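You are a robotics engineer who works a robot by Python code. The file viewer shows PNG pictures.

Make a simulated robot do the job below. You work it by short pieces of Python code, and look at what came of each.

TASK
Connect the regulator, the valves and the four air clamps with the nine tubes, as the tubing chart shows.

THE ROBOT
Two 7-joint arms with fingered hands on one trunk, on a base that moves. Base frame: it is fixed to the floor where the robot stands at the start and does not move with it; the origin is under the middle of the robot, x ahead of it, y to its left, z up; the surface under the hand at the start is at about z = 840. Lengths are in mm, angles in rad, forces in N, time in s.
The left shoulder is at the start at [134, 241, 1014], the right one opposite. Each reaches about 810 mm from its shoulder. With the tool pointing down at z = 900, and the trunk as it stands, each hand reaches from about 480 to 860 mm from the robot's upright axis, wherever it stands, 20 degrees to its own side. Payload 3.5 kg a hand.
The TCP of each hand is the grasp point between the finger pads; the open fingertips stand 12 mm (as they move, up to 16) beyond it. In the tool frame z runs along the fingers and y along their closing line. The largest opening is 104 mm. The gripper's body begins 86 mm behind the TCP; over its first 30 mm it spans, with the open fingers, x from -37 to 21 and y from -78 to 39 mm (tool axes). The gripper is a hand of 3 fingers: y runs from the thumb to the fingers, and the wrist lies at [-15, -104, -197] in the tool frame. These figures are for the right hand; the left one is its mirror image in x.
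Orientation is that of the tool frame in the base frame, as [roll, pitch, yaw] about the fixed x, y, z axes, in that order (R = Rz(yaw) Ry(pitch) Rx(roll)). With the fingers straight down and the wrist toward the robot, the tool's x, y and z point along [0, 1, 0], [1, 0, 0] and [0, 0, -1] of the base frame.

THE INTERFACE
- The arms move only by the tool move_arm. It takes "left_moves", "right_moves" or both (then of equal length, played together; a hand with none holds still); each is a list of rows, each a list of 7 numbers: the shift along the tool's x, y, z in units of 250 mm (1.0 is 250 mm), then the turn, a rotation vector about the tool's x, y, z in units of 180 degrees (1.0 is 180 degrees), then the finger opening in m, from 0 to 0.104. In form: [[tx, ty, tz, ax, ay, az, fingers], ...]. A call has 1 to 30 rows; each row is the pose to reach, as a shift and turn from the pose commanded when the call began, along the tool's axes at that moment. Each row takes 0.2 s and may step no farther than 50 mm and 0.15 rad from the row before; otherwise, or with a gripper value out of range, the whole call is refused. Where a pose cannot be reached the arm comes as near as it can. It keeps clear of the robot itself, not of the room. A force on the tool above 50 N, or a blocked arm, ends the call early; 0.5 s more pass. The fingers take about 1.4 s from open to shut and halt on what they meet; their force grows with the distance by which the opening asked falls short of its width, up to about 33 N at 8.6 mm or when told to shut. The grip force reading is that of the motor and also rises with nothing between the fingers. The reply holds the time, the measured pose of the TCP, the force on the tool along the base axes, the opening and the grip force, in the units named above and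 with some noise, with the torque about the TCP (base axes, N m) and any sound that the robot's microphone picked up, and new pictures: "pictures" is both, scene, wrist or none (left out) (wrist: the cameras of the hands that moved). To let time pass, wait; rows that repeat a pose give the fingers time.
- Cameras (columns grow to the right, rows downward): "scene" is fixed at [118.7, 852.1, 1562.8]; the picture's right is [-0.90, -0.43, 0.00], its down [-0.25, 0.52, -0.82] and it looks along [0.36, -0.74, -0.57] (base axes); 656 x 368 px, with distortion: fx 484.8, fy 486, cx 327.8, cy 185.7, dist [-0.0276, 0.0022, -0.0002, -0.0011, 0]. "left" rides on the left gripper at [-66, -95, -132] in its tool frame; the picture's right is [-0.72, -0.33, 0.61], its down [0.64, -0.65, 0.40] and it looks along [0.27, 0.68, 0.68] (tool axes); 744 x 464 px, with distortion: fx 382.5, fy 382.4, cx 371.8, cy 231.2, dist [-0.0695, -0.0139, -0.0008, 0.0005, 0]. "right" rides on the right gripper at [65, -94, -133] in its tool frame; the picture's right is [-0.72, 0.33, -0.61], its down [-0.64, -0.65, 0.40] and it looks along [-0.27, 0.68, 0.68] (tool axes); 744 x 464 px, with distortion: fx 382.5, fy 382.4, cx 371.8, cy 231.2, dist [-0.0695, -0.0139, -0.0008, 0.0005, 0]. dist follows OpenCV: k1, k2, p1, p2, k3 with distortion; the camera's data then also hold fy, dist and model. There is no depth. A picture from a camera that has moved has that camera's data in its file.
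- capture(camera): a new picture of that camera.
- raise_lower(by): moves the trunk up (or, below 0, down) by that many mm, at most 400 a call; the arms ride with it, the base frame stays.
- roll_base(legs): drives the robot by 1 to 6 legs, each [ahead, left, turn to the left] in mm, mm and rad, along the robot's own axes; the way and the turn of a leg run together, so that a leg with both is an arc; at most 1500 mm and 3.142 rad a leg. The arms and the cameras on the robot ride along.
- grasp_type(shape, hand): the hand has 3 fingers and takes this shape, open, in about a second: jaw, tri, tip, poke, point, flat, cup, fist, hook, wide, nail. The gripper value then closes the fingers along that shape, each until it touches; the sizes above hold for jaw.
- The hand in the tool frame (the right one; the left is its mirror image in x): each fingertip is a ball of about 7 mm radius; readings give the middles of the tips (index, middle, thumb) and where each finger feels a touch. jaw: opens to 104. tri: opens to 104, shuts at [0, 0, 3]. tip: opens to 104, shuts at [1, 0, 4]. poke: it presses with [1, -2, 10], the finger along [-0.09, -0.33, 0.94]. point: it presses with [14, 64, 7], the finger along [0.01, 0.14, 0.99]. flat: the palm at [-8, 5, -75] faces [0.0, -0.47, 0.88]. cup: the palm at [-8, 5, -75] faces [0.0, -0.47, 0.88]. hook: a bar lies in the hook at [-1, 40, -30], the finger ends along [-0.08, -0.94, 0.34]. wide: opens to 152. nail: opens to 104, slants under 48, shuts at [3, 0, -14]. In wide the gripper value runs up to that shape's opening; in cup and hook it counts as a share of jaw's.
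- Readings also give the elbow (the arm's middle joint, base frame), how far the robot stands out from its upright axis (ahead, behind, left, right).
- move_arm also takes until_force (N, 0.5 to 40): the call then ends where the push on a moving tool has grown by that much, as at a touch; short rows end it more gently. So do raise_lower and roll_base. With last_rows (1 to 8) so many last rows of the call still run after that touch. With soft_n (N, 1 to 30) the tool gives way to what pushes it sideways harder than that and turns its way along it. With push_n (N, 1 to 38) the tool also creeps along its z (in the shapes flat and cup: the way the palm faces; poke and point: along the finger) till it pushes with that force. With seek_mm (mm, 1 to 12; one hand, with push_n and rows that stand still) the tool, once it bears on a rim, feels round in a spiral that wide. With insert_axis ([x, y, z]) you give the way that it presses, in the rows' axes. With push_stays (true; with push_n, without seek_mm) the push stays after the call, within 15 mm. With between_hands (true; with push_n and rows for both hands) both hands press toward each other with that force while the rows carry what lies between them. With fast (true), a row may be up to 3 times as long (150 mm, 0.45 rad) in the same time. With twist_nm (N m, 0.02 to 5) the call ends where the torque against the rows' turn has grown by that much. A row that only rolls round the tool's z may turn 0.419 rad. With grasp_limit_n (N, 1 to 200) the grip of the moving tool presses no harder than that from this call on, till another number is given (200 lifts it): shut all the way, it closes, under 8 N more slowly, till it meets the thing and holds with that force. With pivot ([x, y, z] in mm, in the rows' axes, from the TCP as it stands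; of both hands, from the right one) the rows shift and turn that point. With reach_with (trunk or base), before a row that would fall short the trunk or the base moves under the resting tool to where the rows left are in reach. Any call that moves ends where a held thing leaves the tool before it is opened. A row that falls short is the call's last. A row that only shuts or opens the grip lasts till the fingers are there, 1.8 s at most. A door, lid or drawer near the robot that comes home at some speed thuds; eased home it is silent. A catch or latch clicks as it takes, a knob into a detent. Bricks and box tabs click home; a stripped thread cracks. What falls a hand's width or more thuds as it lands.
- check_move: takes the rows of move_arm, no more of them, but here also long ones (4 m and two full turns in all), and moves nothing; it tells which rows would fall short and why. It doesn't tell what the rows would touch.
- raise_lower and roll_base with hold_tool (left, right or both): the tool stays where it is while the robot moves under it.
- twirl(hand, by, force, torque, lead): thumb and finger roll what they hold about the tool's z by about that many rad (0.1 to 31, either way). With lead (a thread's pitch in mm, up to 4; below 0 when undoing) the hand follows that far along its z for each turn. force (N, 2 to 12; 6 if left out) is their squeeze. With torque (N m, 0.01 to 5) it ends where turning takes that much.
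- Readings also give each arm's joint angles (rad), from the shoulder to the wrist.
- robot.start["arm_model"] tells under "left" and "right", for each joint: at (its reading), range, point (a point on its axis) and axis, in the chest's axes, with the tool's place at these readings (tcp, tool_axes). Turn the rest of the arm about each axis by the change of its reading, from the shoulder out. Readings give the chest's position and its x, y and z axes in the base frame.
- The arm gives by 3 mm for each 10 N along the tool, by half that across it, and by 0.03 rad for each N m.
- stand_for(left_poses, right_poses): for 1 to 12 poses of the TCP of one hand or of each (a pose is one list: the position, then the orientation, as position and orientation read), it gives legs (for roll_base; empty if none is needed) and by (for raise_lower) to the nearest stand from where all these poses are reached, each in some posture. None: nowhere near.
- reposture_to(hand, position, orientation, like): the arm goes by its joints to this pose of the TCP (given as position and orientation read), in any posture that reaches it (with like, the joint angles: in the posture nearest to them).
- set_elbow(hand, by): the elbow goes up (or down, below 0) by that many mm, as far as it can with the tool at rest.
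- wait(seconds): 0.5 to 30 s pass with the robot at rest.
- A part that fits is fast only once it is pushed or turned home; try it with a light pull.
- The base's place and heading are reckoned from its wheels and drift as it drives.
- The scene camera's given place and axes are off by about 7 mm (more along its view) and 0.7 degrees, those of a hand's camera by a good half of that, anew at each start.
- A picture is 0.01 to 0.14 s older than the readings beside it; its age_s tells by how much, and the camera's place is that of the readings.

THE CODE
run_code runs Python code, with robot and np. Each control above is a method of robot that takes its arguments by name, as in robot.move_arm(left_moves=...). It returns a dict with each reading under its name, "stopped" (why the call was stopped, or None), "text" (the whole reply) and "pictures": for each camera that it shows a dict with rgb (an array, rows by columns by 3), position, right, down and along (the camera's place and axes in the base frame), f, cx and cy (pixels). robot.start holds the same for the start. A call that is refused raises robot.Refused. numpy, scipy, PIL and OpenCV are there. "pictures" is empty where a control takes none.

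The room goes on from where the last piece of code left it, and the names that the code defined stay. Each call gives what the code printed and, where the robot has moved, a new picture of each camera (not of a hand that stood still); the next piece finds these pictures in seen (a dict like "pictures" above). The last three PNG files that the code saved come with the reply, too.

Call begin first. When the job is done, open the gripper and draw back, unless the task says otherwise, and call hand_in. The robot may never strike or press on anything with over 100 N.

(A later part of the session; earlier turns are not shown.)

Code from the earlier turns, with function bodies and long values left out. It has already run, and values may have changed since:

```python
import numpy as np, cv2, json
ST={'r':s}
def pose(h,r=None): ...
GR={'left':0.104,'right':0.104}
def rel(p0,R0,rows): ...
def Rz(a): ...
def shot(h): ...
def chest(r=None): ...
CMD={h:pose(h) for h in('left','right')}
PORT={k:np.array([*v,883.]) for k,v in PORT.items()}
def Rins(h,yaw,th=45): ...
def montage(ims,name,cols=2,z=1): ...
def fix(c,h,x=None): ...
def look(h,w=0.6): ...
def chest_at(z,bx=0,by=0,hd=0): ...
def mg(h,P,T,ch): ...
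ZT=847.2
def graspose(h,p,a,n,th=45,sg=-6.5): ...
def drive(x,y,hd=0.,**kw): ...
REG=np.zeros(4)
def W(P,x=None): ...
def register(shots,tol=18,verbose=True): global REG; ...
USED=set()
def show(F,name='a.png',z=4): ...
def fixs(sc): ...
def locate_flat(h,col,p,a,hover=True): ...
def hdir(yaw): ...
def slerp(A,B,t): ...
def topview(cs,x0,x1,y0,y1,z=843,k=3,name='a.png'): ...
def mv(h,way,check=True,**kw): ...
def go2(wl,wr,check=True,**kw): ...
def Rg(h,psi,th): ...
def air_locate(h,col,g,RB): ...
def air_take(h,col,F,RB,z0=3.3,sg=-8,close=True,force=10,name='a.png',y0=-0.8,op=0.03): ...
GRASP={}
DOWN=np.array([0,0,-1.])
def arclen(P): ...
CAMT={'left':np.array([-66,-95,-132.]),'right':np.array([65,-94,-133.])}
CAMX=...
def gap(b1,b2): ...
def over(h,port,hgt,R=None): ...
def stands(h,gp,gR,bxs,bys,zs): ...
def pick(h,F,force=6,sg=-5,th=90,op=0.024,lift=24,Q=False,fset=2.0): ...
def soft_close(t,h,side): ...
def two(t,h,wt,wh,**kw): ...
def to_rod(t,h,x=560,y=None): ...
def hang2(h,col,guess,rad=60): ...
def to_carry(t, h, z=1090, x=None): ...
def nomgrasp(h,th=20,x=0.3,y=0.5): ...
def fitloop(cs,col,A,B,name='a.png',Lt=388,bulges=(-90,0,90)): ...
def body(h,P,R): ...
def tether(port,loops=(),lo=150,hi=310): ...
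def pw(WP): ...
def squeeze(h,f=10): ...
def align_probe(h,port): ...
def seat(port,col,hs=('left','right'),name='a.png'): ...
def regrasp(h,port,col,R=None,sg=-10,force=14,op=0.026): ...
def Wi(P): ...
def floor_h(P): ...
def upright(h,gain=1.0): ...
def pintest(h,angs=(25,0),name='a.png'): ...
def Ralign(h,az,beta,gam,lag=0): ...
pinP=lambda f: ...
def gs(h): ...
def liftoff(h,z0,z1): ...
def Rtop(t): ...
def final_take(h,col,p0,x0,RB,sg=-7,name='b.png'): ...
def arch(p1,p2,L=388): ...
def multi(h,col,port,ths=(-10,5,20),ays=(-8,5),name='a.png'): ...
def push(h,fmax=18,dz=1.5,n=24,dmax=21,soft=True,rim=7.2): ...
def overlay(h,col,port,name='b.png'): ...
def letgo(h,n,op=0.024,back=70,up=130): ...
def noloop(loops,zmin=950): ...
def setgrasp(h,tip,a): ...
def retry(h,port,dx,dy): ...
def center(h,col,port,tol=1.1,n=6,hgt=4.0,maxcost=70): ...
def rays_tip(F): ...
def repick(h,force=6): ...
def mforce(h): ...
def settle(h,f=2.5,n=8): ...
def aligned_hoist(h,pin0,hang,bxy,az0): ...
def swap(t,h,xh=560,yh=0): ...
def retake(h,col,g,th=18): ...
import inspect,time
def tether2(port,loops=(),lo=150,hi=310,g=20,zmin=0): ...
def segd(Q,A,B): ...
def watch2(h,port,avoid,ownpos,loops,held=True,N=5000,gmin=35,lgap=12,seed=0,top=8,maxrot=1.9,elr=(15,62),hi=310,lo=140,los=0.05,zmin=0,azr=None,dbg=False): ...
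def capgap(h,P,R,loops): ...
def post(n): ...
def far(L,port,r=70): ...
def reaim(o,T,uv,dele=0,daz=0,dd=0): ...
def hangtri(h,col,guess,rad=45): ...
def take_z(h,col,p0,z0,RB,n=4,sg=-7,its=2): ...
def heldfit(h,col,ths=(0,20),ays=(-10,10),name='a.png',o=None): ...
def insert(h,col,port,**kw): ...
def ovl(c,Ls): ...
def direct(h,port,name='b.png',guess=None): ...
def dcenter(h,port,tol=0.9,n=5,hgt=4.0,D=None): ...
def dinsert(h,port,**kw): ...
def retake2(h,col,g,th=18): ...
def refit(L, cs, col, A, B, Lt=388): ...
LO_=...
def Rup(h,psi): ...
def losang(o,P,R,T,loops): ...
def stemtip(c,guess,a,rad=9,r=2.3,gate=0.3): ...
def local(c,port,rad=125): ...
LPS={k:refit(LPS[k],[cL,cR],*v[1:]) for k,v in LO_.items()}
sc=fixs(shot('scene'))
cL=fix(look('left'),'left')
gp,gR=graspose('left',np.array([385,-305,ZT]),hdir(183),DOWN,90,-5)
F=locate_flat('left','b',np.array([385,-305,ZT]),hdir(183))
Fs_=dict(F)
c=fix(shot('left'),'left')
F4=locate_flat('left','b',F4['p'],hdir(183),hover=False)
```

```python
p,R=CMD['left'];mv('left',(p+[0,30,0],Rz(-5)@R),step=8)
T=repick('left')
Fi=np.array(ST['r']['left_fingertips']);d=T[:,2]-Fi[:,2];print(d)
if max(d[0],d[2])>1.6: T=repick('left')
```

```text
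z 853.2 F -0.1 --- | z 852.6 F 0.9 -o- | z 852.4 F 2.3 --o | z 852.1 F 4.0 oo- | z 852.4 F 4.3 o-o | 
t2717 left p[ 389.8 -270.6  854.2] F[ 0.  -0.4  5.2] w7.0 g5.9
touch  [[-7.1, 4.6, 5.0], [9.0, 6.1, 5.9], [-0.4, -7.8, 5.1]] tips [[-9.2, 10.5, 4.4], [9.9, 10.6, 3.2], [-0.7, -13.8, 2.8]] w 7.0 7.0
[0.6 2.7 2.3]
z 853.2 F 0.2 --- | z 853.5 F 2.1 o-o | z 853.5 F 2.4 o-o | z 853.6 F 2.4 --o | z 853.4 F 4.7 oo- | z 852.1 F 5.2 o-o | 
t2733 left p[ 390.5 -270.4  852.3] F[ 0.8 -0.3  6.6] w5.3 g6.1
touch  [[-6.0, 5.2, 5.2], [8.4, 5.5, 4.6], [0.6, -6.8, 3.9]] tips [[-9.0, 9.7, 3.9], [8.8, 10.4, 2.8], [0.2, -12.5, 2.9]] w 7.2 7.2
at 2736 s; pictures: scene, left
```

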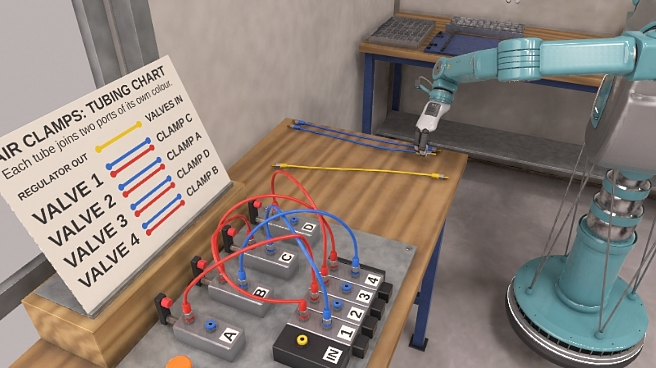

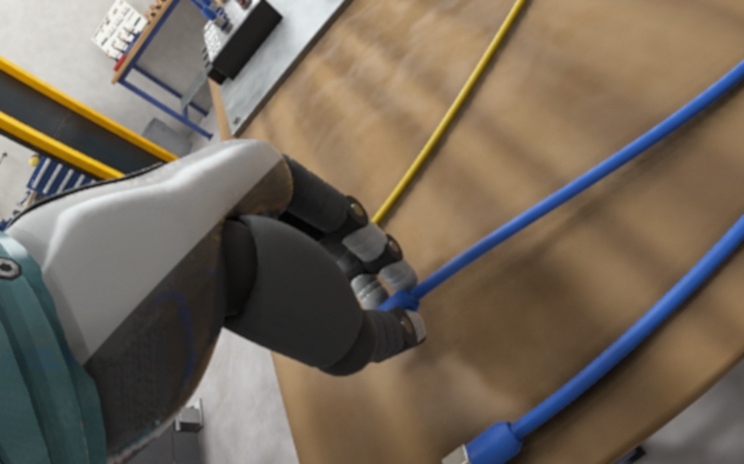

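```python
aligned_hoist('left',(818,-268),(560,-240),(-110,-310),0)
mv('right',([470,-450,1120],Rins('right',85,45)),step=20,astep=0.1)
P,R=pose('left');top=P+R@[-15,-1,4];c,g=hang2('right','b',top-[0,0,400],40);print(top,g,gs('left'))
```

```text
z [5.5, 4.8, 4.1] w7.2 | z [5.2, 4.7, 4.4] w7.2 | base [-113.0, -308.5, 0.006] None []
z [4.8, 4.6, 3.9] w7.2 | z [4.0, 5.1, 4.0] w7.2 | z [4.6, 3.8, 4.4] w7.3 | z [5.0, 4.4, 4.0] w7.3 | z [4.9, 4.1, 3.7] w7.3
[ 563.4 -229.1 1351. ] [ 566.9 -231.8  955. ] z [4.9, 4.2, 4.4] w7.3
at 2777 s; pictures: scene, right, left
```

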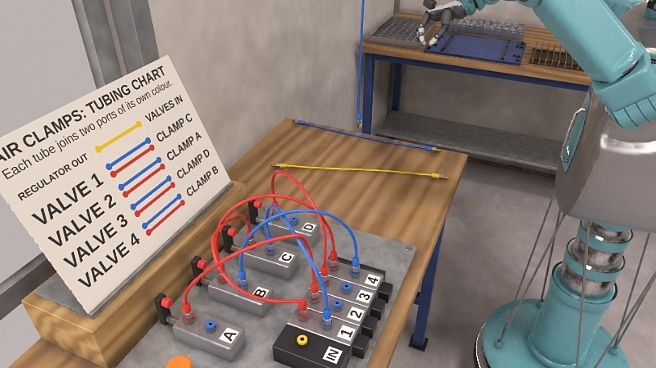

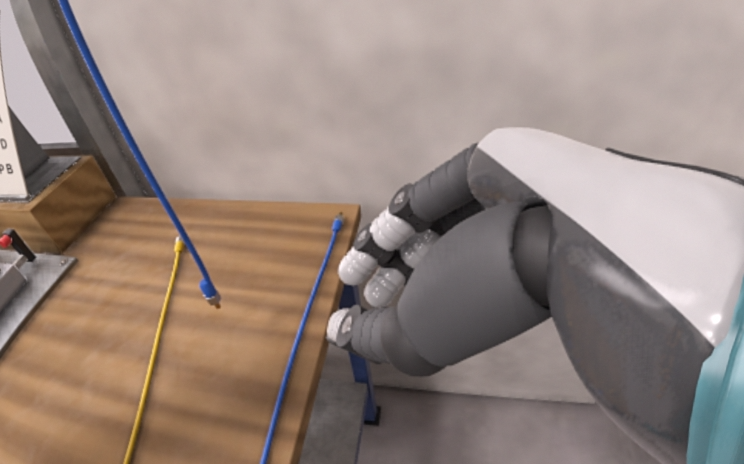

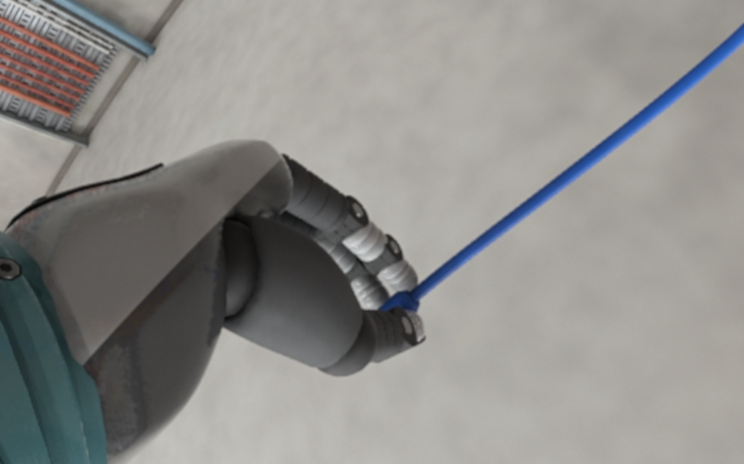

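```python
g=g-[0,0,12];RB=Rg('right',0,20)
F=air_locate('right','b',g,90);F2=air_take('right','b',F,RB,close=False);print(gs('left'))
cst,e=take_z('right','b',F2['p'],F['p'][2],RB,n=2,sg=-8)
if cst<15 and np.linalg.norm(e)<3.5: soft_close('right','left',1)
```

```text
waited 14
hang [0.9, 0.9] p[ 571.8 -237.   942.9] a[  0.7   0.4 -57.3] cost 7.0 off[0.9, 0.9] dr[-0.3 -0.5] b[0.4, 0.64]
3 views p[ 572.1 -236.3  942.5] a[  0.6   0.3 -57.3] cost 6.9 off[0.7, 1.3, 0.5] dr[-0.3 -0.5 -0.2] b[0.39, 0.63, 0.18]
near p[ 572.1 -236.7  942.5] a[  0.1  -0.  -57.3] cost 0.3 off[0.0] dr[-0.2] b[0.0]
nudge [ 1.  -2.1 -0.8]
z [4.9, 4.1, 4.1] w7.3
[ 572.5 -235.   942.9] e [-0.7  0.9  1.6] ptp [0.1 0.2 0. ] cost 0.5
[ 573.  -235.3  942.9] e [0.4 0.5 0.6] ptp [0.  0.  0.1] cost 0.5
t2806 [[5.6, 3.8, 2.9], [-4.5, 5.4, 7.9], [0.1, -7.0, 3.5]] g1.8 w6.9 T[0.02, 0.03, 0.0] t2806 [[-6.2, 4.8, 5.2], [8.9, 5.3, 4.1], [0.9, -6.3, 4.5]] g6.3 w7.3 T[-0.04, 0.0, 0.02]
t2807 [[4.8, 5.1, 2.4], [-4.9, 3.9, 4.7], [0.7, -7.0, 3.6]] g2.1 w6.9 T[0.02, 0.01, 0.0]
t2808 [[5.2, 5.5, 3.5], [-4.3, 4.6, 4.5], [-0.8, -6.8, 2.8]] g5.9 w6.1 T[0.04, 0.01, 0.01]
t2809 [[5.2, 5.4, 2.7], [-5.2, 4.8, 5.6], [-1.0, -6.4, 2.5]] g10.4 w6.5 T[-0.02, -0.03, -0.01]
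t2809 [[-5.8, 5.0, 5.7], [9.3, 5.8, 4.1], [0.8, -7.6, 3.7]] g6.0 w7.3 T[0.0, 0.01, 0.03]
at 2809 s; pictures: scene, right, left
```

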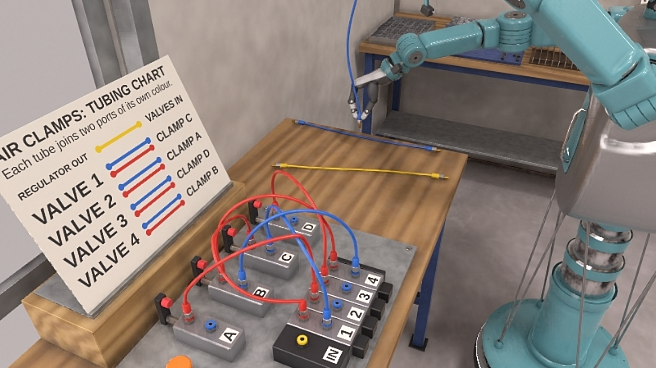

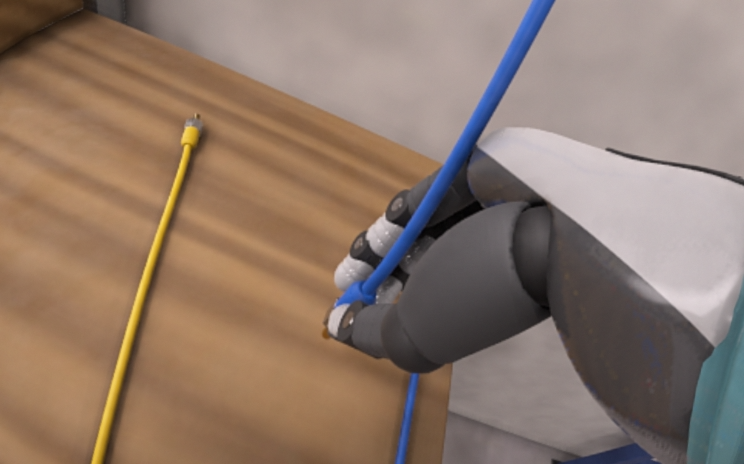

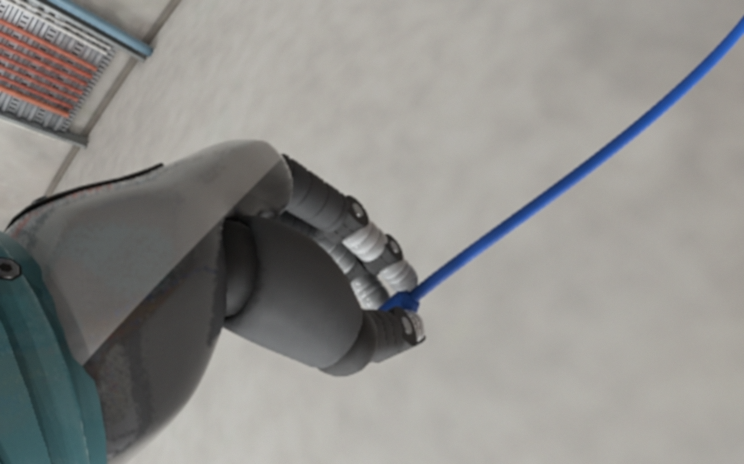

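```python
swap('right','left',560,-275)
print(gs('right'))
c,g=hang2('left','b',np.array([550,-258,950.]),45);print(g)
```

```text
z [2.4, 6.2, 3.7] w6.5 | z [5.2, 3.8, 4.2] w7.3
z [2.9, 6.7, 2.8] w6.5 | z [5.2, 3.5, 3.8] w7.3
z [2.7, 5.2, 2.6] w6.5 | z [5.2, 4.1, 3.9] w7.3
z [2.9, 6.6, 2.0] w6.5 | z [5.2, 3.8, 3.3] w7.3
z [3.1, 4.4, 2.8] w6.5 | z [5.0, 4.3, 3.7] w7.3
z [2.8, 4.2, 2.7] w6.6 | z [5.1, 4.5, 4.3] w7.3
z [3.0, 5.0, 2.3] w5.7
[ 561.3 -249.6  949.4]
at 2830 s; pictures: scene, right, left
```

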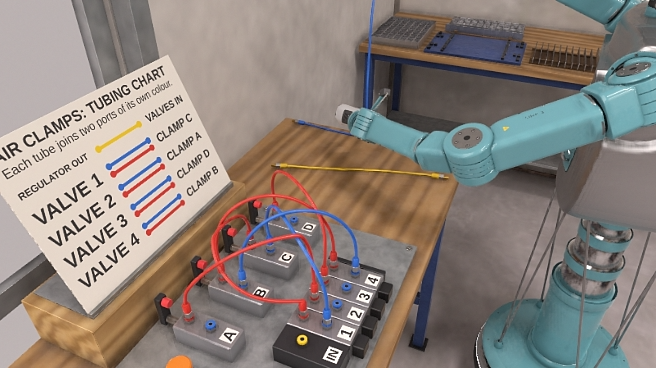

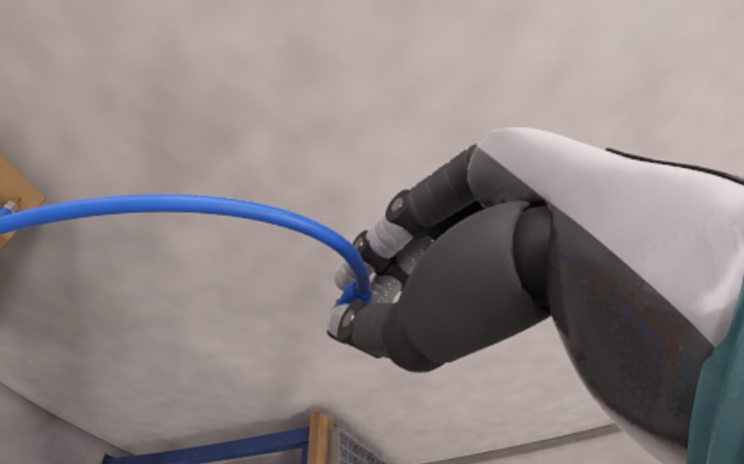

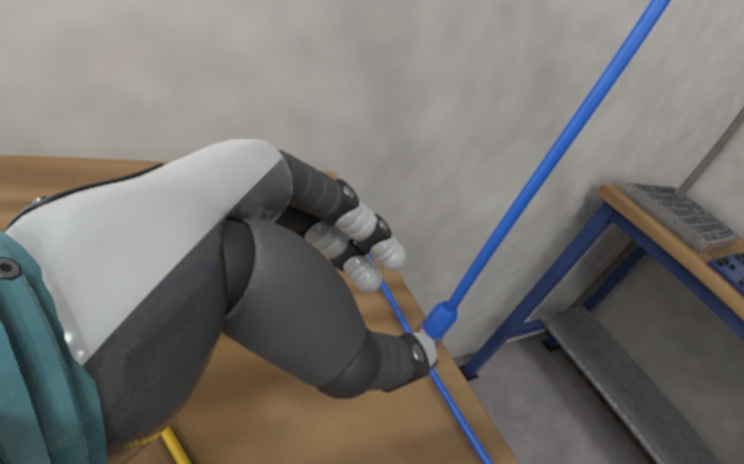

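```python
print(retake2('left','b',np.array([556,-255,940.])),gs('left'),gs('right'))
```

```text
hang [0.3, 0.3] p[ 565.9 -248.6  937.2] a[  1.2   1.4 -57.3] cost 19.5 off[0.4, 0.5] dr[0.2 0.1] b[0.63, 0.43]
40 off p[ 566.  -249.1  937.2] a[  0.6   0.6 -57.3] cost 0.6 off[0.0] dr[-0.1] b[0.04]
[ 563.9 -250.5  937.2] e [-1.9 -1.7  0.2] ptp [2.5 0.3 0.1] cost 1.6
[ 562.6 -249.9  937.1] e [-0.1 -0.8  1.2] ptp [0.1 0.1 0. ] cost 0.6
t2848 [[-6.5, 1.8, 2.9], [5.1, 3.7, 7.5], [0.7, -7.5, 3.2]] g5.0 w2.6 T[0.01, 0.01, 0.03]
t2850 [[-6.3, 2.5, 2.9], [4.7, 4.2, 5.5], [0.6, -6.4, 3.0]] g10.6 w2.6 T[0.01, -0.02, 0.02]
True z [2.9, 5.5, 3.0] w2.6 z [2.6, 7.7, 3.3] w4.5
at 2850 s; pictures: scene, left
```

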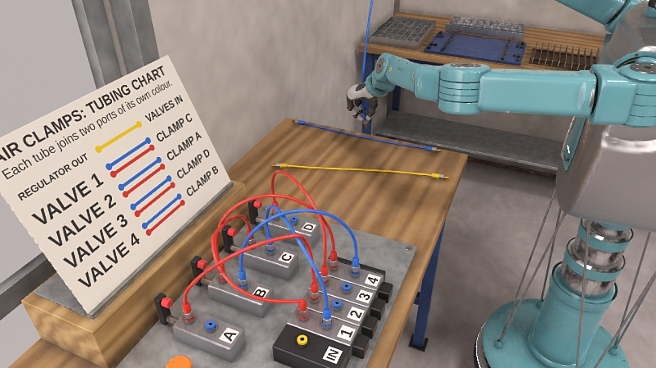

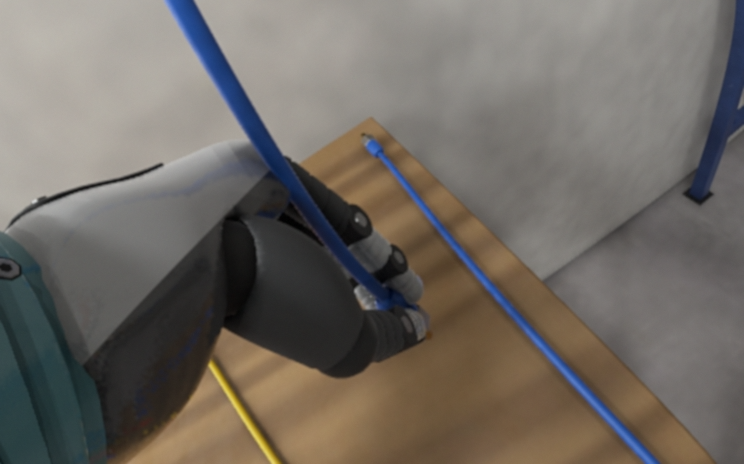

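```python
to_carry('right','left',z=1170)
drive(-150,215)
cL=fix(look('left'),'left');cR=fix(shot('right'),'right');sc=fixs(shot('scene'));register([cL,cR],tol=28);register([cL,cR],tol=10);print(gs('left'),gs('right'))
LPS['Dr']=arch('Dr','r3')
LPS={k:refit(LPS[k]-(LPS[k][0]+LPS[k][-1]-PORT[v[2]]-PORT[v[3]]-[0,0,62])/2,[cL,cR,sc],*v[1:]) for k,v in LO_.items()};LOOPS=list(LPS.values());montage([ovl(cR,LOOPS),ovl(cL,LOOPS)],'b.png',2)
h,o,port,col='right','left','Db','b'
Fh=heldfit(h,col);P,R=pose(h);GRASP[h]=(R.T@(Fh['p']-P),R.T@Fh['a'])
for psi in(-15,0,15,30,45,60):
    gp,gR=over(h,port,-5,Rup(h,psi));print(psi,capgap(h,gp,gR,LOOPS),[mg(h,gp,gR,chest_at(1195,bx,by)) for bx,by in((-150,215),(-115,200),(-130,260))])
```

```text
t2855 [[5.5, 5.4, 2.9], [-5.3, 4.3, 5.4], [0.7, -6.8, 3.3]] g10.4 w4.5 T[-0.02, -0.01, -0.04] | t2855 [[-5.5, 2.0, 2.1], [4.6, 4.0, 6.2], [0.5, -6.0, 2.9]] g9.7 w3.2 T[0.01, -0.04, -0.02]
base [-147.0, 209.0, -0.006] None []
REG [-31.85, 61.37, 0.3, 3.91] n 2 rms 1.42
REG [-31.85, 61.37, 0.3, 3.91] n 2 rms 1.42
z [1.6, 6.3, 2.5] w2.9 z [2.3, 6.5, 2.6] w4.4
0 -10 cost 10 [-0.1 -0.9  8.5] [ -5.4 -51.1  25.4]
0 10 cost 44 [-2.1 -3.8 -0.9] [-10.6 -54.5 -14.2]
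20 -10 cost 6 [ 0.3 -2.8  9.3] [ -0.8 -53.7  20. ]
20 10 cost 41 [0.9 0.8 2.9] [-14.5 -26.6  48.6]
-15 [98, 88, 27, 35, 29, 77] ['0.42', '0.42', '0.58']
0 [99, 89, 48, 36, 41, 120] ['0.60', '0.61', '0.75']
15 [100, 90, 85, 33, 76, 164] ['0.57', '0.74', '0.57']
30 [102, 91, 124, 30, 119, 208] ['0.54', '0.54', '0.69']
45 [103, 92, 131, 28, 162, 214] ['0.69', '0.77', '0.86']
60 [105, 93, 132, 25, 188, 214] ['  - ', '0.39', '  - ']
at 2860 s; pictures: scene, right, left, b.png, a.png
```

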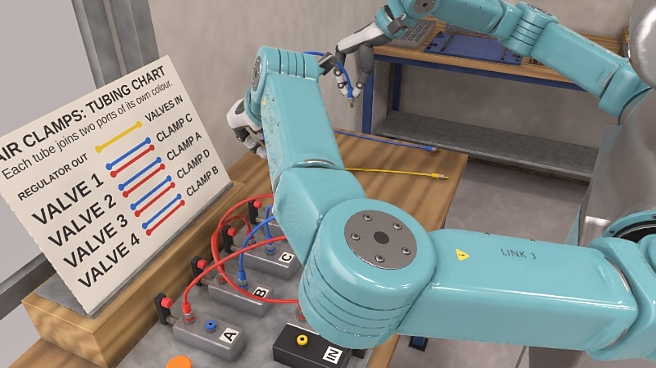

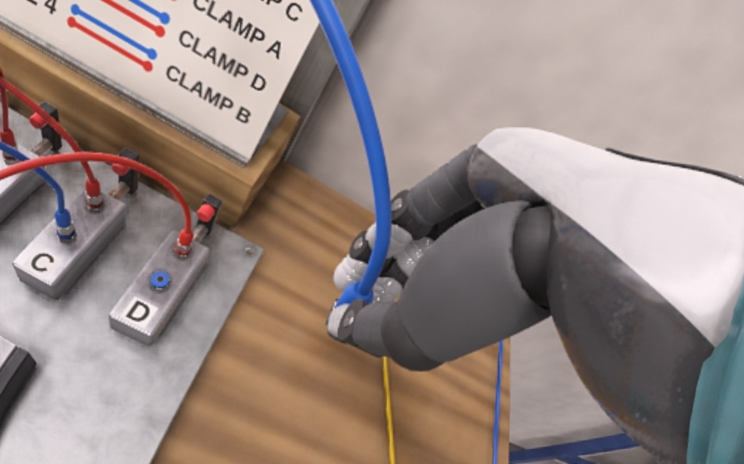

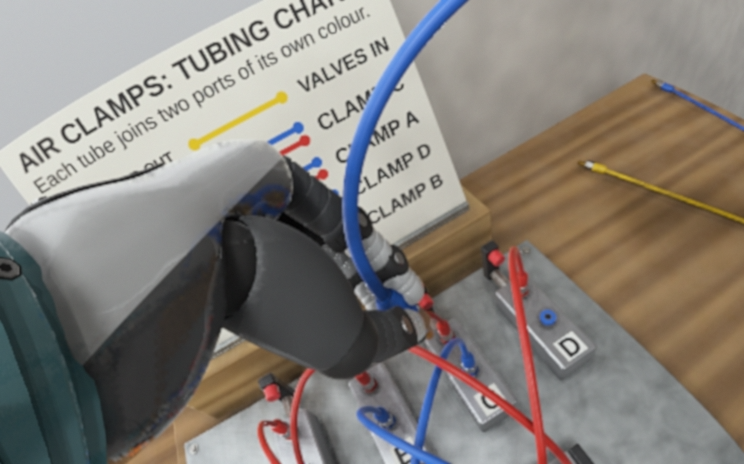

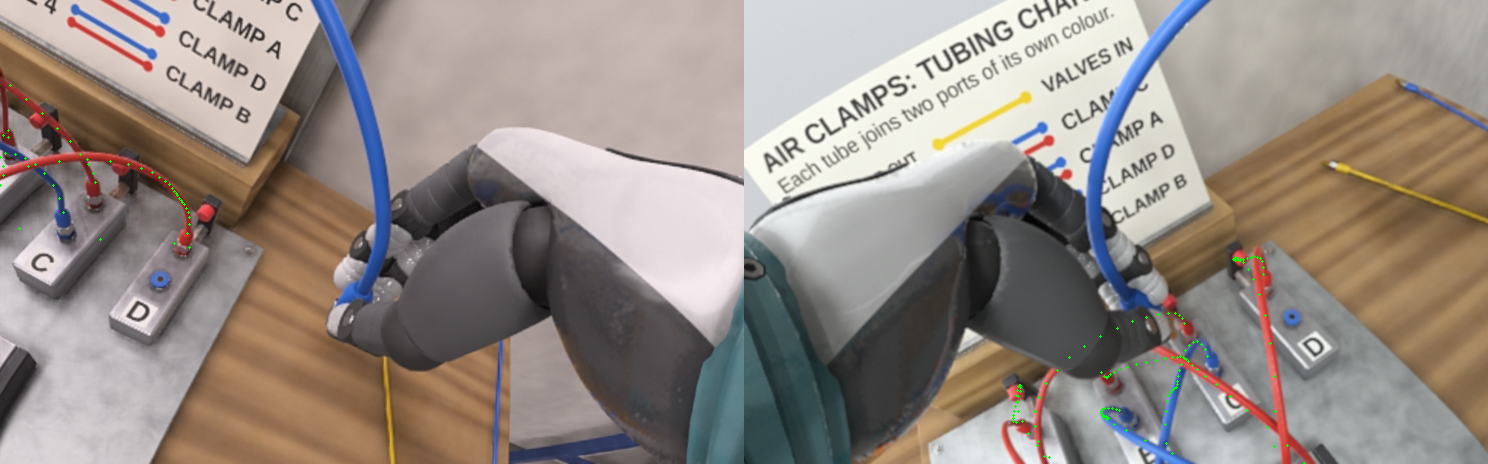

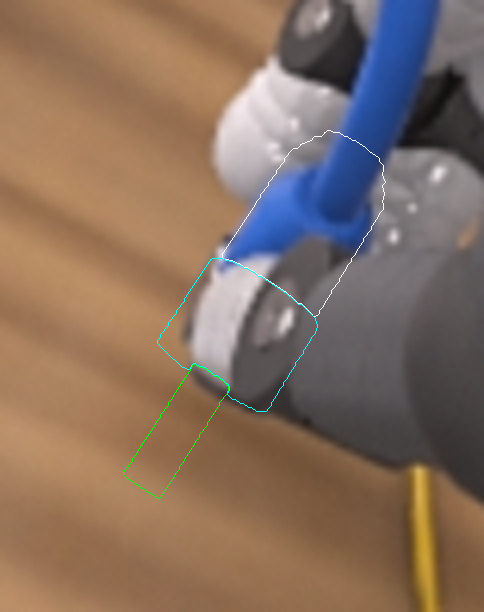

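```python
from scipy.interpolate import CubicSpline
REGA=np.array([-24.37,45.29,1.12,3.77]);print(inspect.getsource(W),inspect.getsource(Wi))
PTS={'Cr':[[560,292,936],[556,315,986],[539,395,1026],[493,456,1006],[424,448,966],[375,407,948],[369,400,936]],
'Cb':[[516,288,936],[491,305,1024],[456,330,1059],[422,350,1073],[376,373,1069],[335,392,1031],[324,396,936]],
'Br':[[551,396,936],[540,385,1020],[500,351,1077],[446,307,1071],[423,296,1063],[396,276,1020],[381,265,936]],
'Dr':[[570,187,935],[552,205,1018],[510,240,1070],[468,262,1080],[425,280,1062],[386,299,1015],[377,310,936]],
'Bb':[[506,392,936],[474,386,1022],[425,366,1078],[390,337,1084],[361,302,1062],[340,273,1010],[336,261,936]],
'Ar':[[544,500,936],[525,485,1000],[480,445,1050],[425,400,1082],[385,365,1075],[370,353,1010],[373,355,936]]}
def spl(Q,n=41):
    Q=np.array(Q,float);s=arclen(Q);return CubicSpline(s,Q)(np.linspace(0,s[-1],n))
_R=REG.copy();REG=REGA;LM={k:np.array([np.r_[Wi(q)[:2],q[2]] for q in spl(v)]) for k,v in PTS.items()};REG=_R
def loops(): return [np.array([W(q) for q in L]) for L in LM.values()]
LOOPS=loops();montage([ovl(cR,LOOPS),ovl(cL,LOOPS)],'b.png',2)
setgrasp(h,[-7,-3,36.5],[-12,-5,55.5])
for psi in(-15,0,15,30,45,60):
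    gp,gR=over(h,port,-5,Rup(h,psi));print(psi,capgap(h,gp,gR,LOOPS),[mg(h,gp,gR,chest_at(1195,bx,by)) for bx,by in((-147,209),(-115,200),(-130,260))])
```

```text
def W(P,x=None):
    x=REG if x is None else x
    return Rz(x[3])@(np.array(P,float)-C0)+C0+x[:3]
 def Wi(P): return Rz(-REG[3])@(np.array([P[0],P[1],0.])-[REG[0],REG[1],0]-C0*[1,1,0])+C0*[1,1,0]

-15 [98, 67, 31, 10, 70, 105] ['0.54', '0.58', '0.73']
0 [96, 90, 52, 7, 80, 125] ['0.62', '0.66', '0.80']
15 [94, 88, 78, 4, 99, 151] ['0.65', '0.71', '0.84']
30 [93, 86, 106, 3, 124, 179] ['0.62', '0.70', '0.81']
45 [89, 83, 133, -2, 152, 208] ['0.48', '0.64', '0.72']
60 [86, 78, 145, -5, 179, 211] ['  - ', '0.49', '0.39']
at 2860 s; pictures: b.png
```

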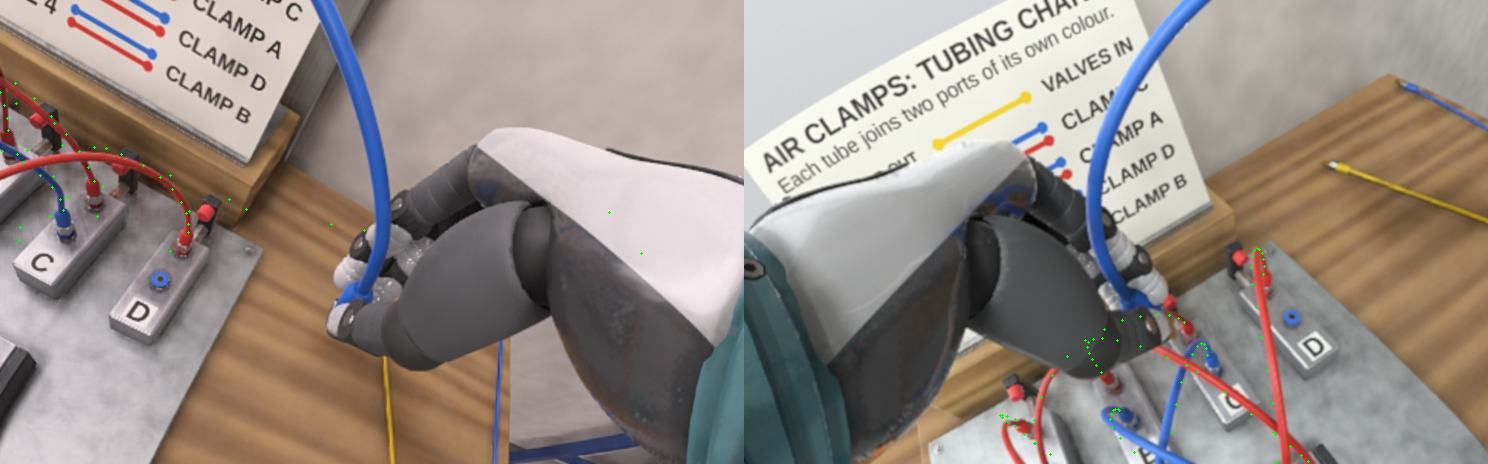

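```python
gp,gR=over(h,port,22,Rup(h,-10))
WP=watch2(o,port,body(h,gp,gR),gp+gR@CAMT[h],LOOPS+[post(n) for n in USED],N=14000,lo=160,hi=290,lgap=15,los=0.05,top=10,elr=(18,55),zmin=985,dbg=True)
```

```text
1896 {'t': 38279, 'l': 4558, 'g': 8399, 'los': 350, 'occ': 6, 'ik': 498}
[348. 217. 991.] z [ 0.9  0.1 -0.3] y [0.1 0.8 0.6] [0.5 0.4] el 18 az -158 d 320 mm 0.16 gap 73 lg 33 bl 54 los 0.12 sc 3.8
[ 362.5  221.2 1012.3] z [ 0.9  0.  -0.4] y [0.3 0.7 0.7] [0.5 0.5] el 20 az -162 d 320 mm 0.30 gap 51 lg 30 bl 50 los 0.12 sc 4.0
at 2860 s; pictures: none, as the robot has not moved
```

```python
w=WP[1];RL0=CMD['left'][1];RW=slerp(RL0,w['R'],0.75)
S=[((np.array([400,310,1165.]),slerp(RL0,w['R'],0.3)),(np.array([540,100,1110.]),gR)),
   ((np.array([355,205,1125.]),RW),(np.array([535,130,1030.]),gR)),
   ((np.array([352,205,1030.]),RW),(gp+[-12,-18,3],gR))]
for wl,wr in S: print(gap(body('left',*wl),body('right',*wr)),capgap('left',*wl,LOOPS),capgap('right',*wr,LOOPS))
for wl,wr in S:
    r=go2(wl,wr,step=12,astep=0.06);print(gs('left'),'|',gs('right'))
cL=fix(look('left'),'left');cR=fix(shot('right'),'right');register([cL,cR],tol=12)
F=multi(h,col,port,ths=(5,18),ays=(-8,3));D=direct(h,port)
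```

```text
123.63684451721929 [191, 87, 82, 85, 75, 96] [245, 226, 221, 135, 238, 270]
40.328668067887364 [247, 154, 109, 103, 105, 156] [182, 171, 144, 74, 167, 204]
30.174513683909794 [207, 141, 68, 83, 58, 127] [120, 105, 65, 33, 86, 129]
z [2.5, 4.9, 2.5] w3.0 | z [1.9, 6.2, 2.4] w4.1
z [2.8, 5.1, 2.9] w3.0 | z [3.4, 5.7, 2.9] w3.9
Traceback (most recent call last):
  File "code308", line 7, in <module>
    r=go2(wl,wr,step=12,astep=0.06);print(gs('left'),'|',gs('right'))
  File "code79", line 22, in go2
    if not t.startswith('every'): raise RuntimeError('unreachable: '+t[:330])
                                  ^^^^^^^^^^^^^^^^^^^^^^^^^^^^^^^^^^^^^^^^^^^
RuntimeError: unreachable: left hand would fall short: row 1 (row 1: joint 6, 7 at its end (1 is at the shoulder); short by 12.0 mm and 0.0 rad; another posture of the arm reaches the last pose; with reach_with the robot looks for a place from which the rows are in reach)
left fingertips at the last pose, as now bent (base frame): [[357.0, 198.0, 1033.0],
at 2865 s; pictures: scene, right, left
```

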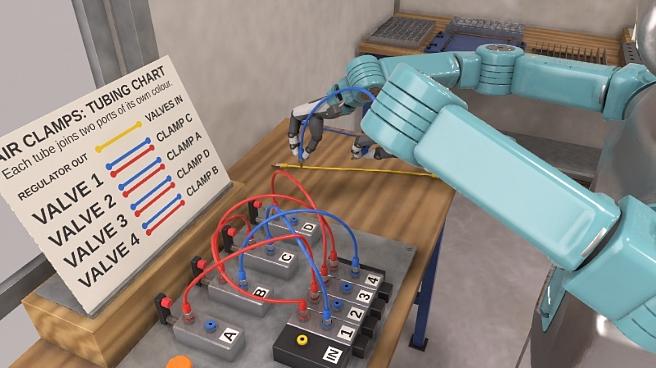

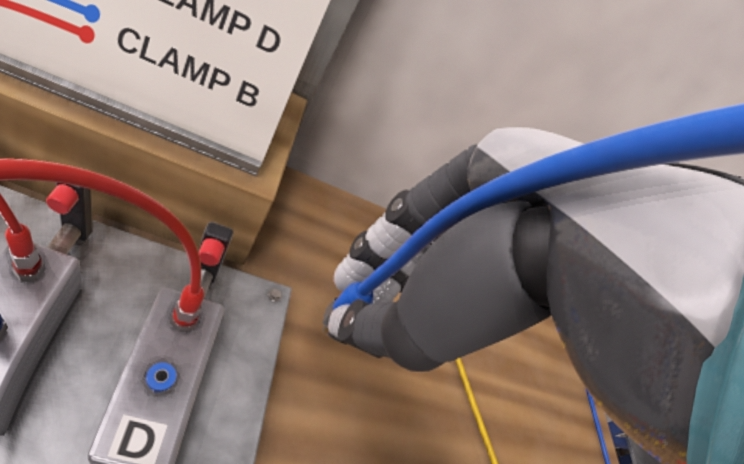

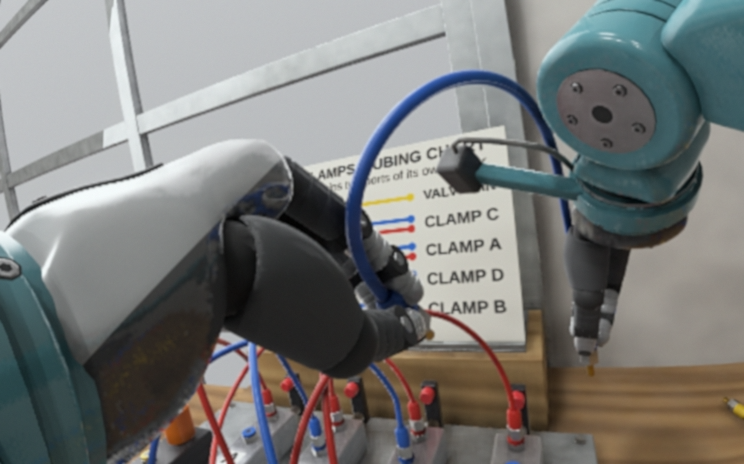

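```python
T=PORT[port]+[0,0,15];gpf,_=over(h,port,-10,gR);cands=[]
for fr in(.4,.5,.6):
    for P in([340,205,1030],[330,205,1010],[335,215,1050],[325,215,1030]):
        R=slerp(RL0,w['R'],fr);P=np.array(P,float);C=P+R@CAMT[o];q=(R@CAMX[o]).T@(T-C);d=(T-C)/np.linalg.norm(T-C)
        t=robot.check_move(left_moves=rel(*CMD[o],[(P,R,GR[o])]))['text'].startswith('every')
        print(fr,P,t,'uv',np.round(q[:2]/q[2],2).tolist(),'el %.0f az %.0f d %.0f'%(np.degrees(np.arcsin(-d[2])),np.degrees(np.arctan2(-d[1],-d[0])),np.linalg.norm(T-C)),'gap %.0f %.0f'%(gap(body(o,P,R),body(h,gp,gR)),gap(body(o,P,R),body(h,gpf,gR))),min(capgap(o,P,R,LOOPS)))
```

```text
0.4 [ 340.  205. 1030.] True uv [0.16, 0.12] el 34 az -173 d 381 gap 22 5 58
0.4 [ 330.  205. 1010.] True uv [0.14, 0.06] el 30 az -173 d 379 gap 41 21 50
0.4 [ 335.  215. 1050.] True uv [0.19, 0.15] el 36 az -175 d 396 gap 20 9 59
0.4 [ 325.  215. 1030.] True uv [0.18, 0.1] el 33 az -175 d 393 gap 37 21 50
0.5 [ 340.  205. 1030.] True uv [0.21, 0.17] el 32 az -171 d 380 gap 26 9 58
0.5 [ 330.  205. 1010.] True uv [0.2, 0.11] el 28 az -171 d 378 gap 45 25 50
0.5 [ 335.  215. 1050.] True uv [0.24, 0.21] el 34 az -173 d 393 gap 24 12 59
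0.5 [ 325.  215. 1030.] True uv [0.23, 0.15] el 31 az -173 d 391 gap 40 25 51
0.6 [ 340.  205. 1030.] True uv [0.25, 0.23] el 29 az -169 d 377 gap 30 12 58
0.6 [ 330.  205. 1010.] True uv [0.25, 0.17] el 26 az -169 d 376 gap 49 29 51
0.6 [ 335.  215. 1050.] True uv [0.29, 0.27] el 32 az -171 d 390 gap 27 15 59
0.6 [ 325.  215. 1030.] True uv [0.29, 0.21] el 29 az -171 d 388 gap 44 29 51
at 2865 s; pictures: scene
```

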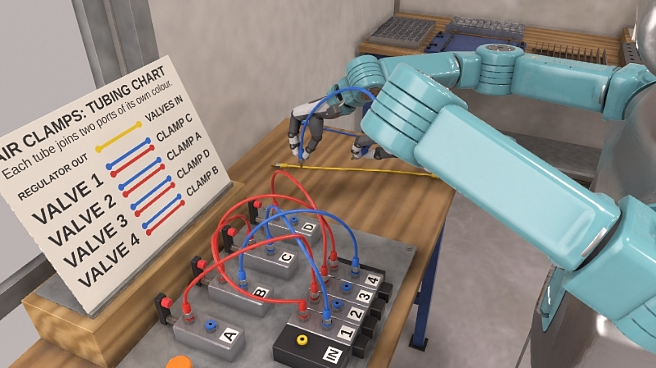

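```python
gp,gR=over(h,port,22,Rup(h,3));gpf,_=over(h,port,-10,gR);res=[]
for fr in(.45,.6):
  for yw in(8,16,24):
    for P in([335,215,1000],[345,205,990],[325,215,1020],[350,215,1010]):
        R=Rz(yw)@slerp(RL0,w['R'],fr);P=np.array(P,float);C=P+R@CAMT[o];q=(R@CAMX[o]).T@(T-C);d=(T-C)/np.linalg.norm(T-C);do=T-gp-gR@CAMT[h];do/=np.linalg.norm(do)
        t=robot.check_move(left_moves=rel(*CMD[o],[(P,R,GR[o])]))['text'].startswith('every')
        if t: print(fr,yw,P,'uv',np.round(q[:2]/q[2],2).tolist(),'el %.0f az %.0f d %.0f bl %.0f'%(np.degrees(np.arcsin(-d[2])),np.degrees(np.arctan2(-d[1],-d[0])),np.linalg.norm(T-C),np.degrees(np.arccos(d@do))),'gap %.0f %.0f'%(gap(body(o,P,R),body(h,gp,gR)),gap(body(o,P,R),body(h,gpf,gR))),min(capgap(o,P,R,LOOPS)))
```

```text
0.45 8 [ 335.  215. 1000.] uv [0.26, 0.06] el 29 az -170 d 364 bl 34 gap 47 34 37
0.45 8 [345. 205. 990.] uv [0.23, 0.05] el 28 az -168 d 352 bl 35 gap 45 28 43
0.45 8 [ 325.  215. 1020.] uv [0.28, 0.09] el 31 az -171 d 382 bl 32 gap 47 40 46
0.45 8 [ 350.  215. 1010.] uv [0.27, 0.11] el 31 az -170 d 356 bl 32 gap 29 17 41
0.45 16 [ 335.  215. 1000.] uv [0.34, 0.06] el 29 az -167 d 357 bl 35 gap 48 36 37
0.45 16 [345. 205. 990.] uv [0.3, 0.05] el 29 az -164 d 346 bl 36 gap 47 30 44
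0.45 16 [ 325.  215. 1020.] uv [0.35, 0.09] el 31 az -167 d 376 bl 33 gap 49 42 48
0.45 16 [ 350.  215. 1010.] uv [0.34, 0.11] el 32 az -166 d 350 bl 32 gap 30 19 41
0.45 24 [ 335.  215. 1000.] uv [0.42, 0.06] el 30 az -163 d 350 bl 35 gap 50 37 39
0.45 24 [345. 205. 990.] uv [0.37, 0.05] el 29 az -161 d 339 bl 37 gap 48 32 44
0.45 24 [ 325.  215. 1020.] uv [0.43, 0.1] el 32 az -164 d 368 bl 33 gap 50 44 48
0.45 24 [ 350.  215. 1010.] uv [0.41, 0.11] el 33 az -162 d 343 bl 33 gap 32 20 42
0.6 8 [ 335.  215. 1000.] uv [0.35, 0.14] el 26 az -167 d 359 bl 38 gap 55 42 39
0.6 8 [345. 205. 990.] uv [0.31, 0.13] el 25 az -165 d 348 bl 40 gap 53 36 44
0.6 8 [ 325.  215. 1020.] uv [0.36, 0.18] el 28 az -168 d 377 bl 36 gap 55 44 48
0.6 8 [ 350.  215. 1010.] uv [0.34, 0.19] el 28 az -167 d 351 bl 36 gap 37 25 41
0.6 16 [345. 205. 990.] uv [0.38, 0.13] el 25 az -161 d 341 bl 41 gap 54 38 46
0.6 16 [ 350.  215. 1010.] uv [0.42, 0.2] el 29 az -163 d 344 bl 37 gap 38 26 43
at 2865 s; pictures: scene
```

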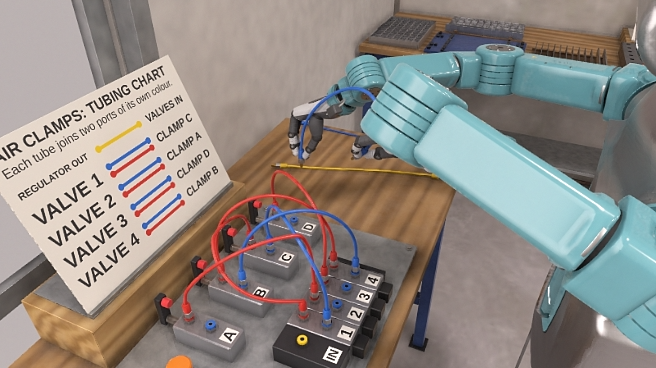

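```python
RW=Rz(16)@slerp(RL0,w['R'],.6)
go2((np.array([343,205,1060.]),RW),(np.array([525,160,1000.]),gR),step=10,astep=0.05)
go2((np.array([343,205,992.]),RW),(gp+[-14,-16,2],gR),step=10,astep=0.05);print(gs('left'),'|',gs('right'))
cL=fix(look('left'),'left');cR=fix(shot('right'),'right');register([cL,cR],tol=12)
F=multi(h,col,port,ths=(5,18),ays=(-8,3));D=direct(h,port)
```

```text
z [3.0, 4.5, 2.4] w3.0 | z [2.6, 6.2, 3.4] w3.9
REG [-33.67, 59.58, -0.37, 4.54] n 4 rms 0.79
5 -8 cost 6 [-6.7 -0.  38. ] [-12.6  -0.3  55.9] [0.25, 0.59]
5 3 cost 6 [-6.7  0.1 38. ] [-12.5  -0.2  55.9] [0.25, 0.59]
18 -8 cost 5 [-6.7  0.1 38. ] [-12.6  -0.3  55.9] [0.25, 0.59]
18 3 cost 5 [-6.7  0.  38. ] [-12.6  -0.3  55.9] [0.25, 0.59]
direct tip-port [-10.5 -16.2  23.3] res [0.2, 0.2] [[0.28, 2.67, 2.4], [0.59, 5.58, 9.79]] [1, 1] tool tip [-6.7 -0.6 37.8]
at 2872 s; pictures: scene, right, left, a.png, b.png
```

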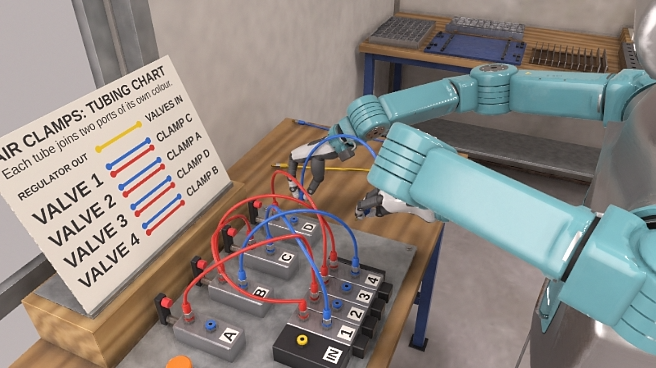

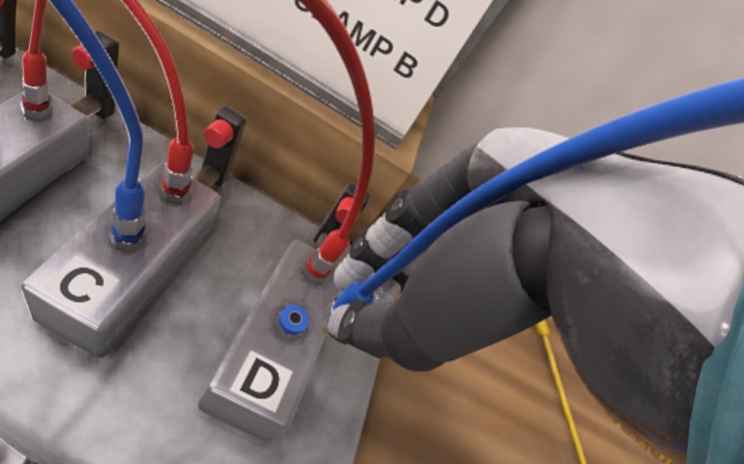

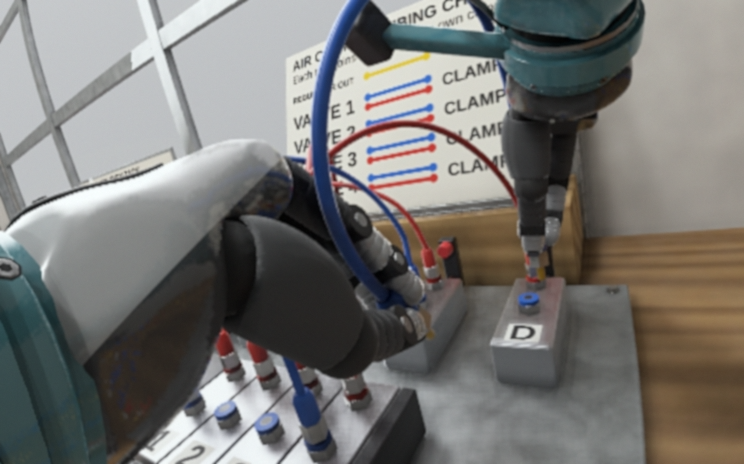

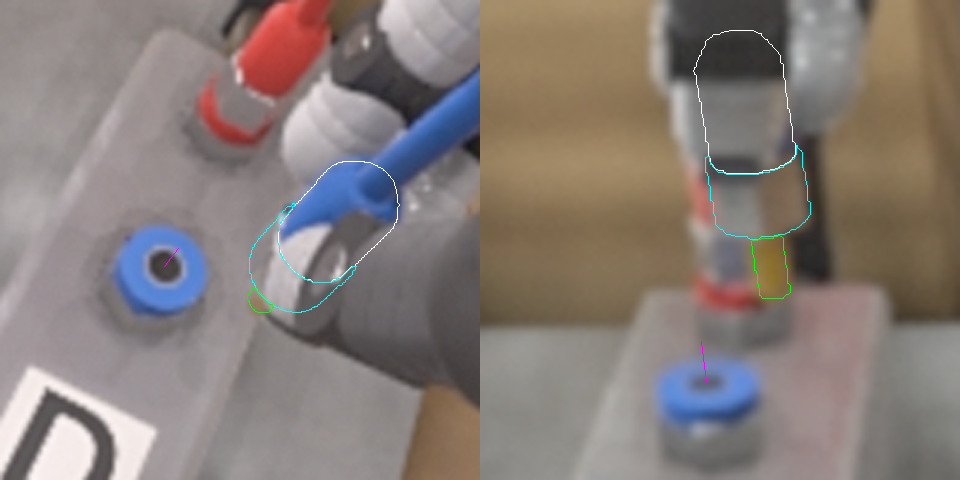

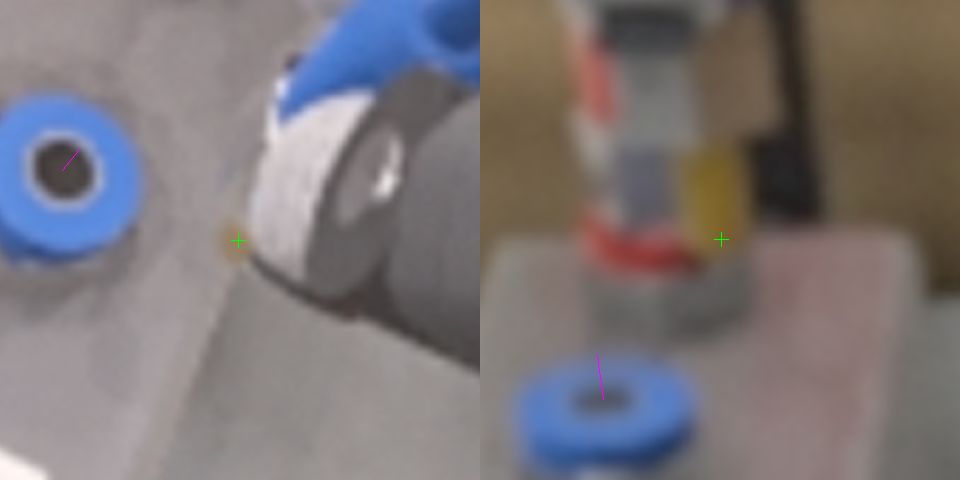

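```python
upright(h);print(gap(body('left',*CMD['left']),body('right',*CMD['right'])))
ok=insert(h,col,port,hgt=8,tol=1.0);print(ok,gs('left'),gs('right'))
```

```text
61.36468420220072
tip-port [ -9.7 -16.5  22.6] tilt [ 0.5 -0.2] cost 8 off [0.0, 0.2] b [0.26, 0.6] [1, 1] tool [-1.3 -0.  12.9] [-12.8   0.1  55.9]
tip-port [-0.9 -1.   8.1] tilt [0.1 1.4] cost 8 off [0.2, 0.2] b [0.18, 0.58] [0, 1] tool [-0.9 -0.  13.6] [-11.2  -0.1  56.2]
tip-port [0.1 1.8 8.6] tilt [0.3 1.1] cost 9 off [0.2, 0.1] b [0.21, 0.57] [0, 1] tool [-1.2 -0.  14.8] [-11.6   0.1  56.1]
tip-port [-0.3 -0.8  8.5] tilt [ 0.7 -0. ] cost 9 off [0.3, 0.2] b [0.2, 0.56] [0, 1] tool [-0.7  0.1 13.8] [-12.7   0.4  55.9]
depth 3.9 [0.6 0. ] [0.7, -0.4, -0.4]
d4.0 F2.0  | d5.1 F3.1  | d4.6 F4.0  | d9.0 F3.8  | d9.5 F5.0  | d9.8 F6.7  | d10.5 F7.5  | d10.6 F8.5  | d10.2 F11.1  | d10.5 F11.7  | d15.9 F9.1 ['heard: snap'] | t2896 [[5.6, 4.9, 2.8], [-5.5, 3.7, 6.9], [1.2, -7.2, 3.2]] g10.3 w4.2 T[0.02, -0.04, 0.03]
pull [-0.52, 1.04, -4.62] rise 2.3 True
True z [2.7, 5.1, 3.6] w3.0 z [3.7, 4.6, 2.9] w3.6
at 2904 s; pictures: scene, right, b.png, a.png
```

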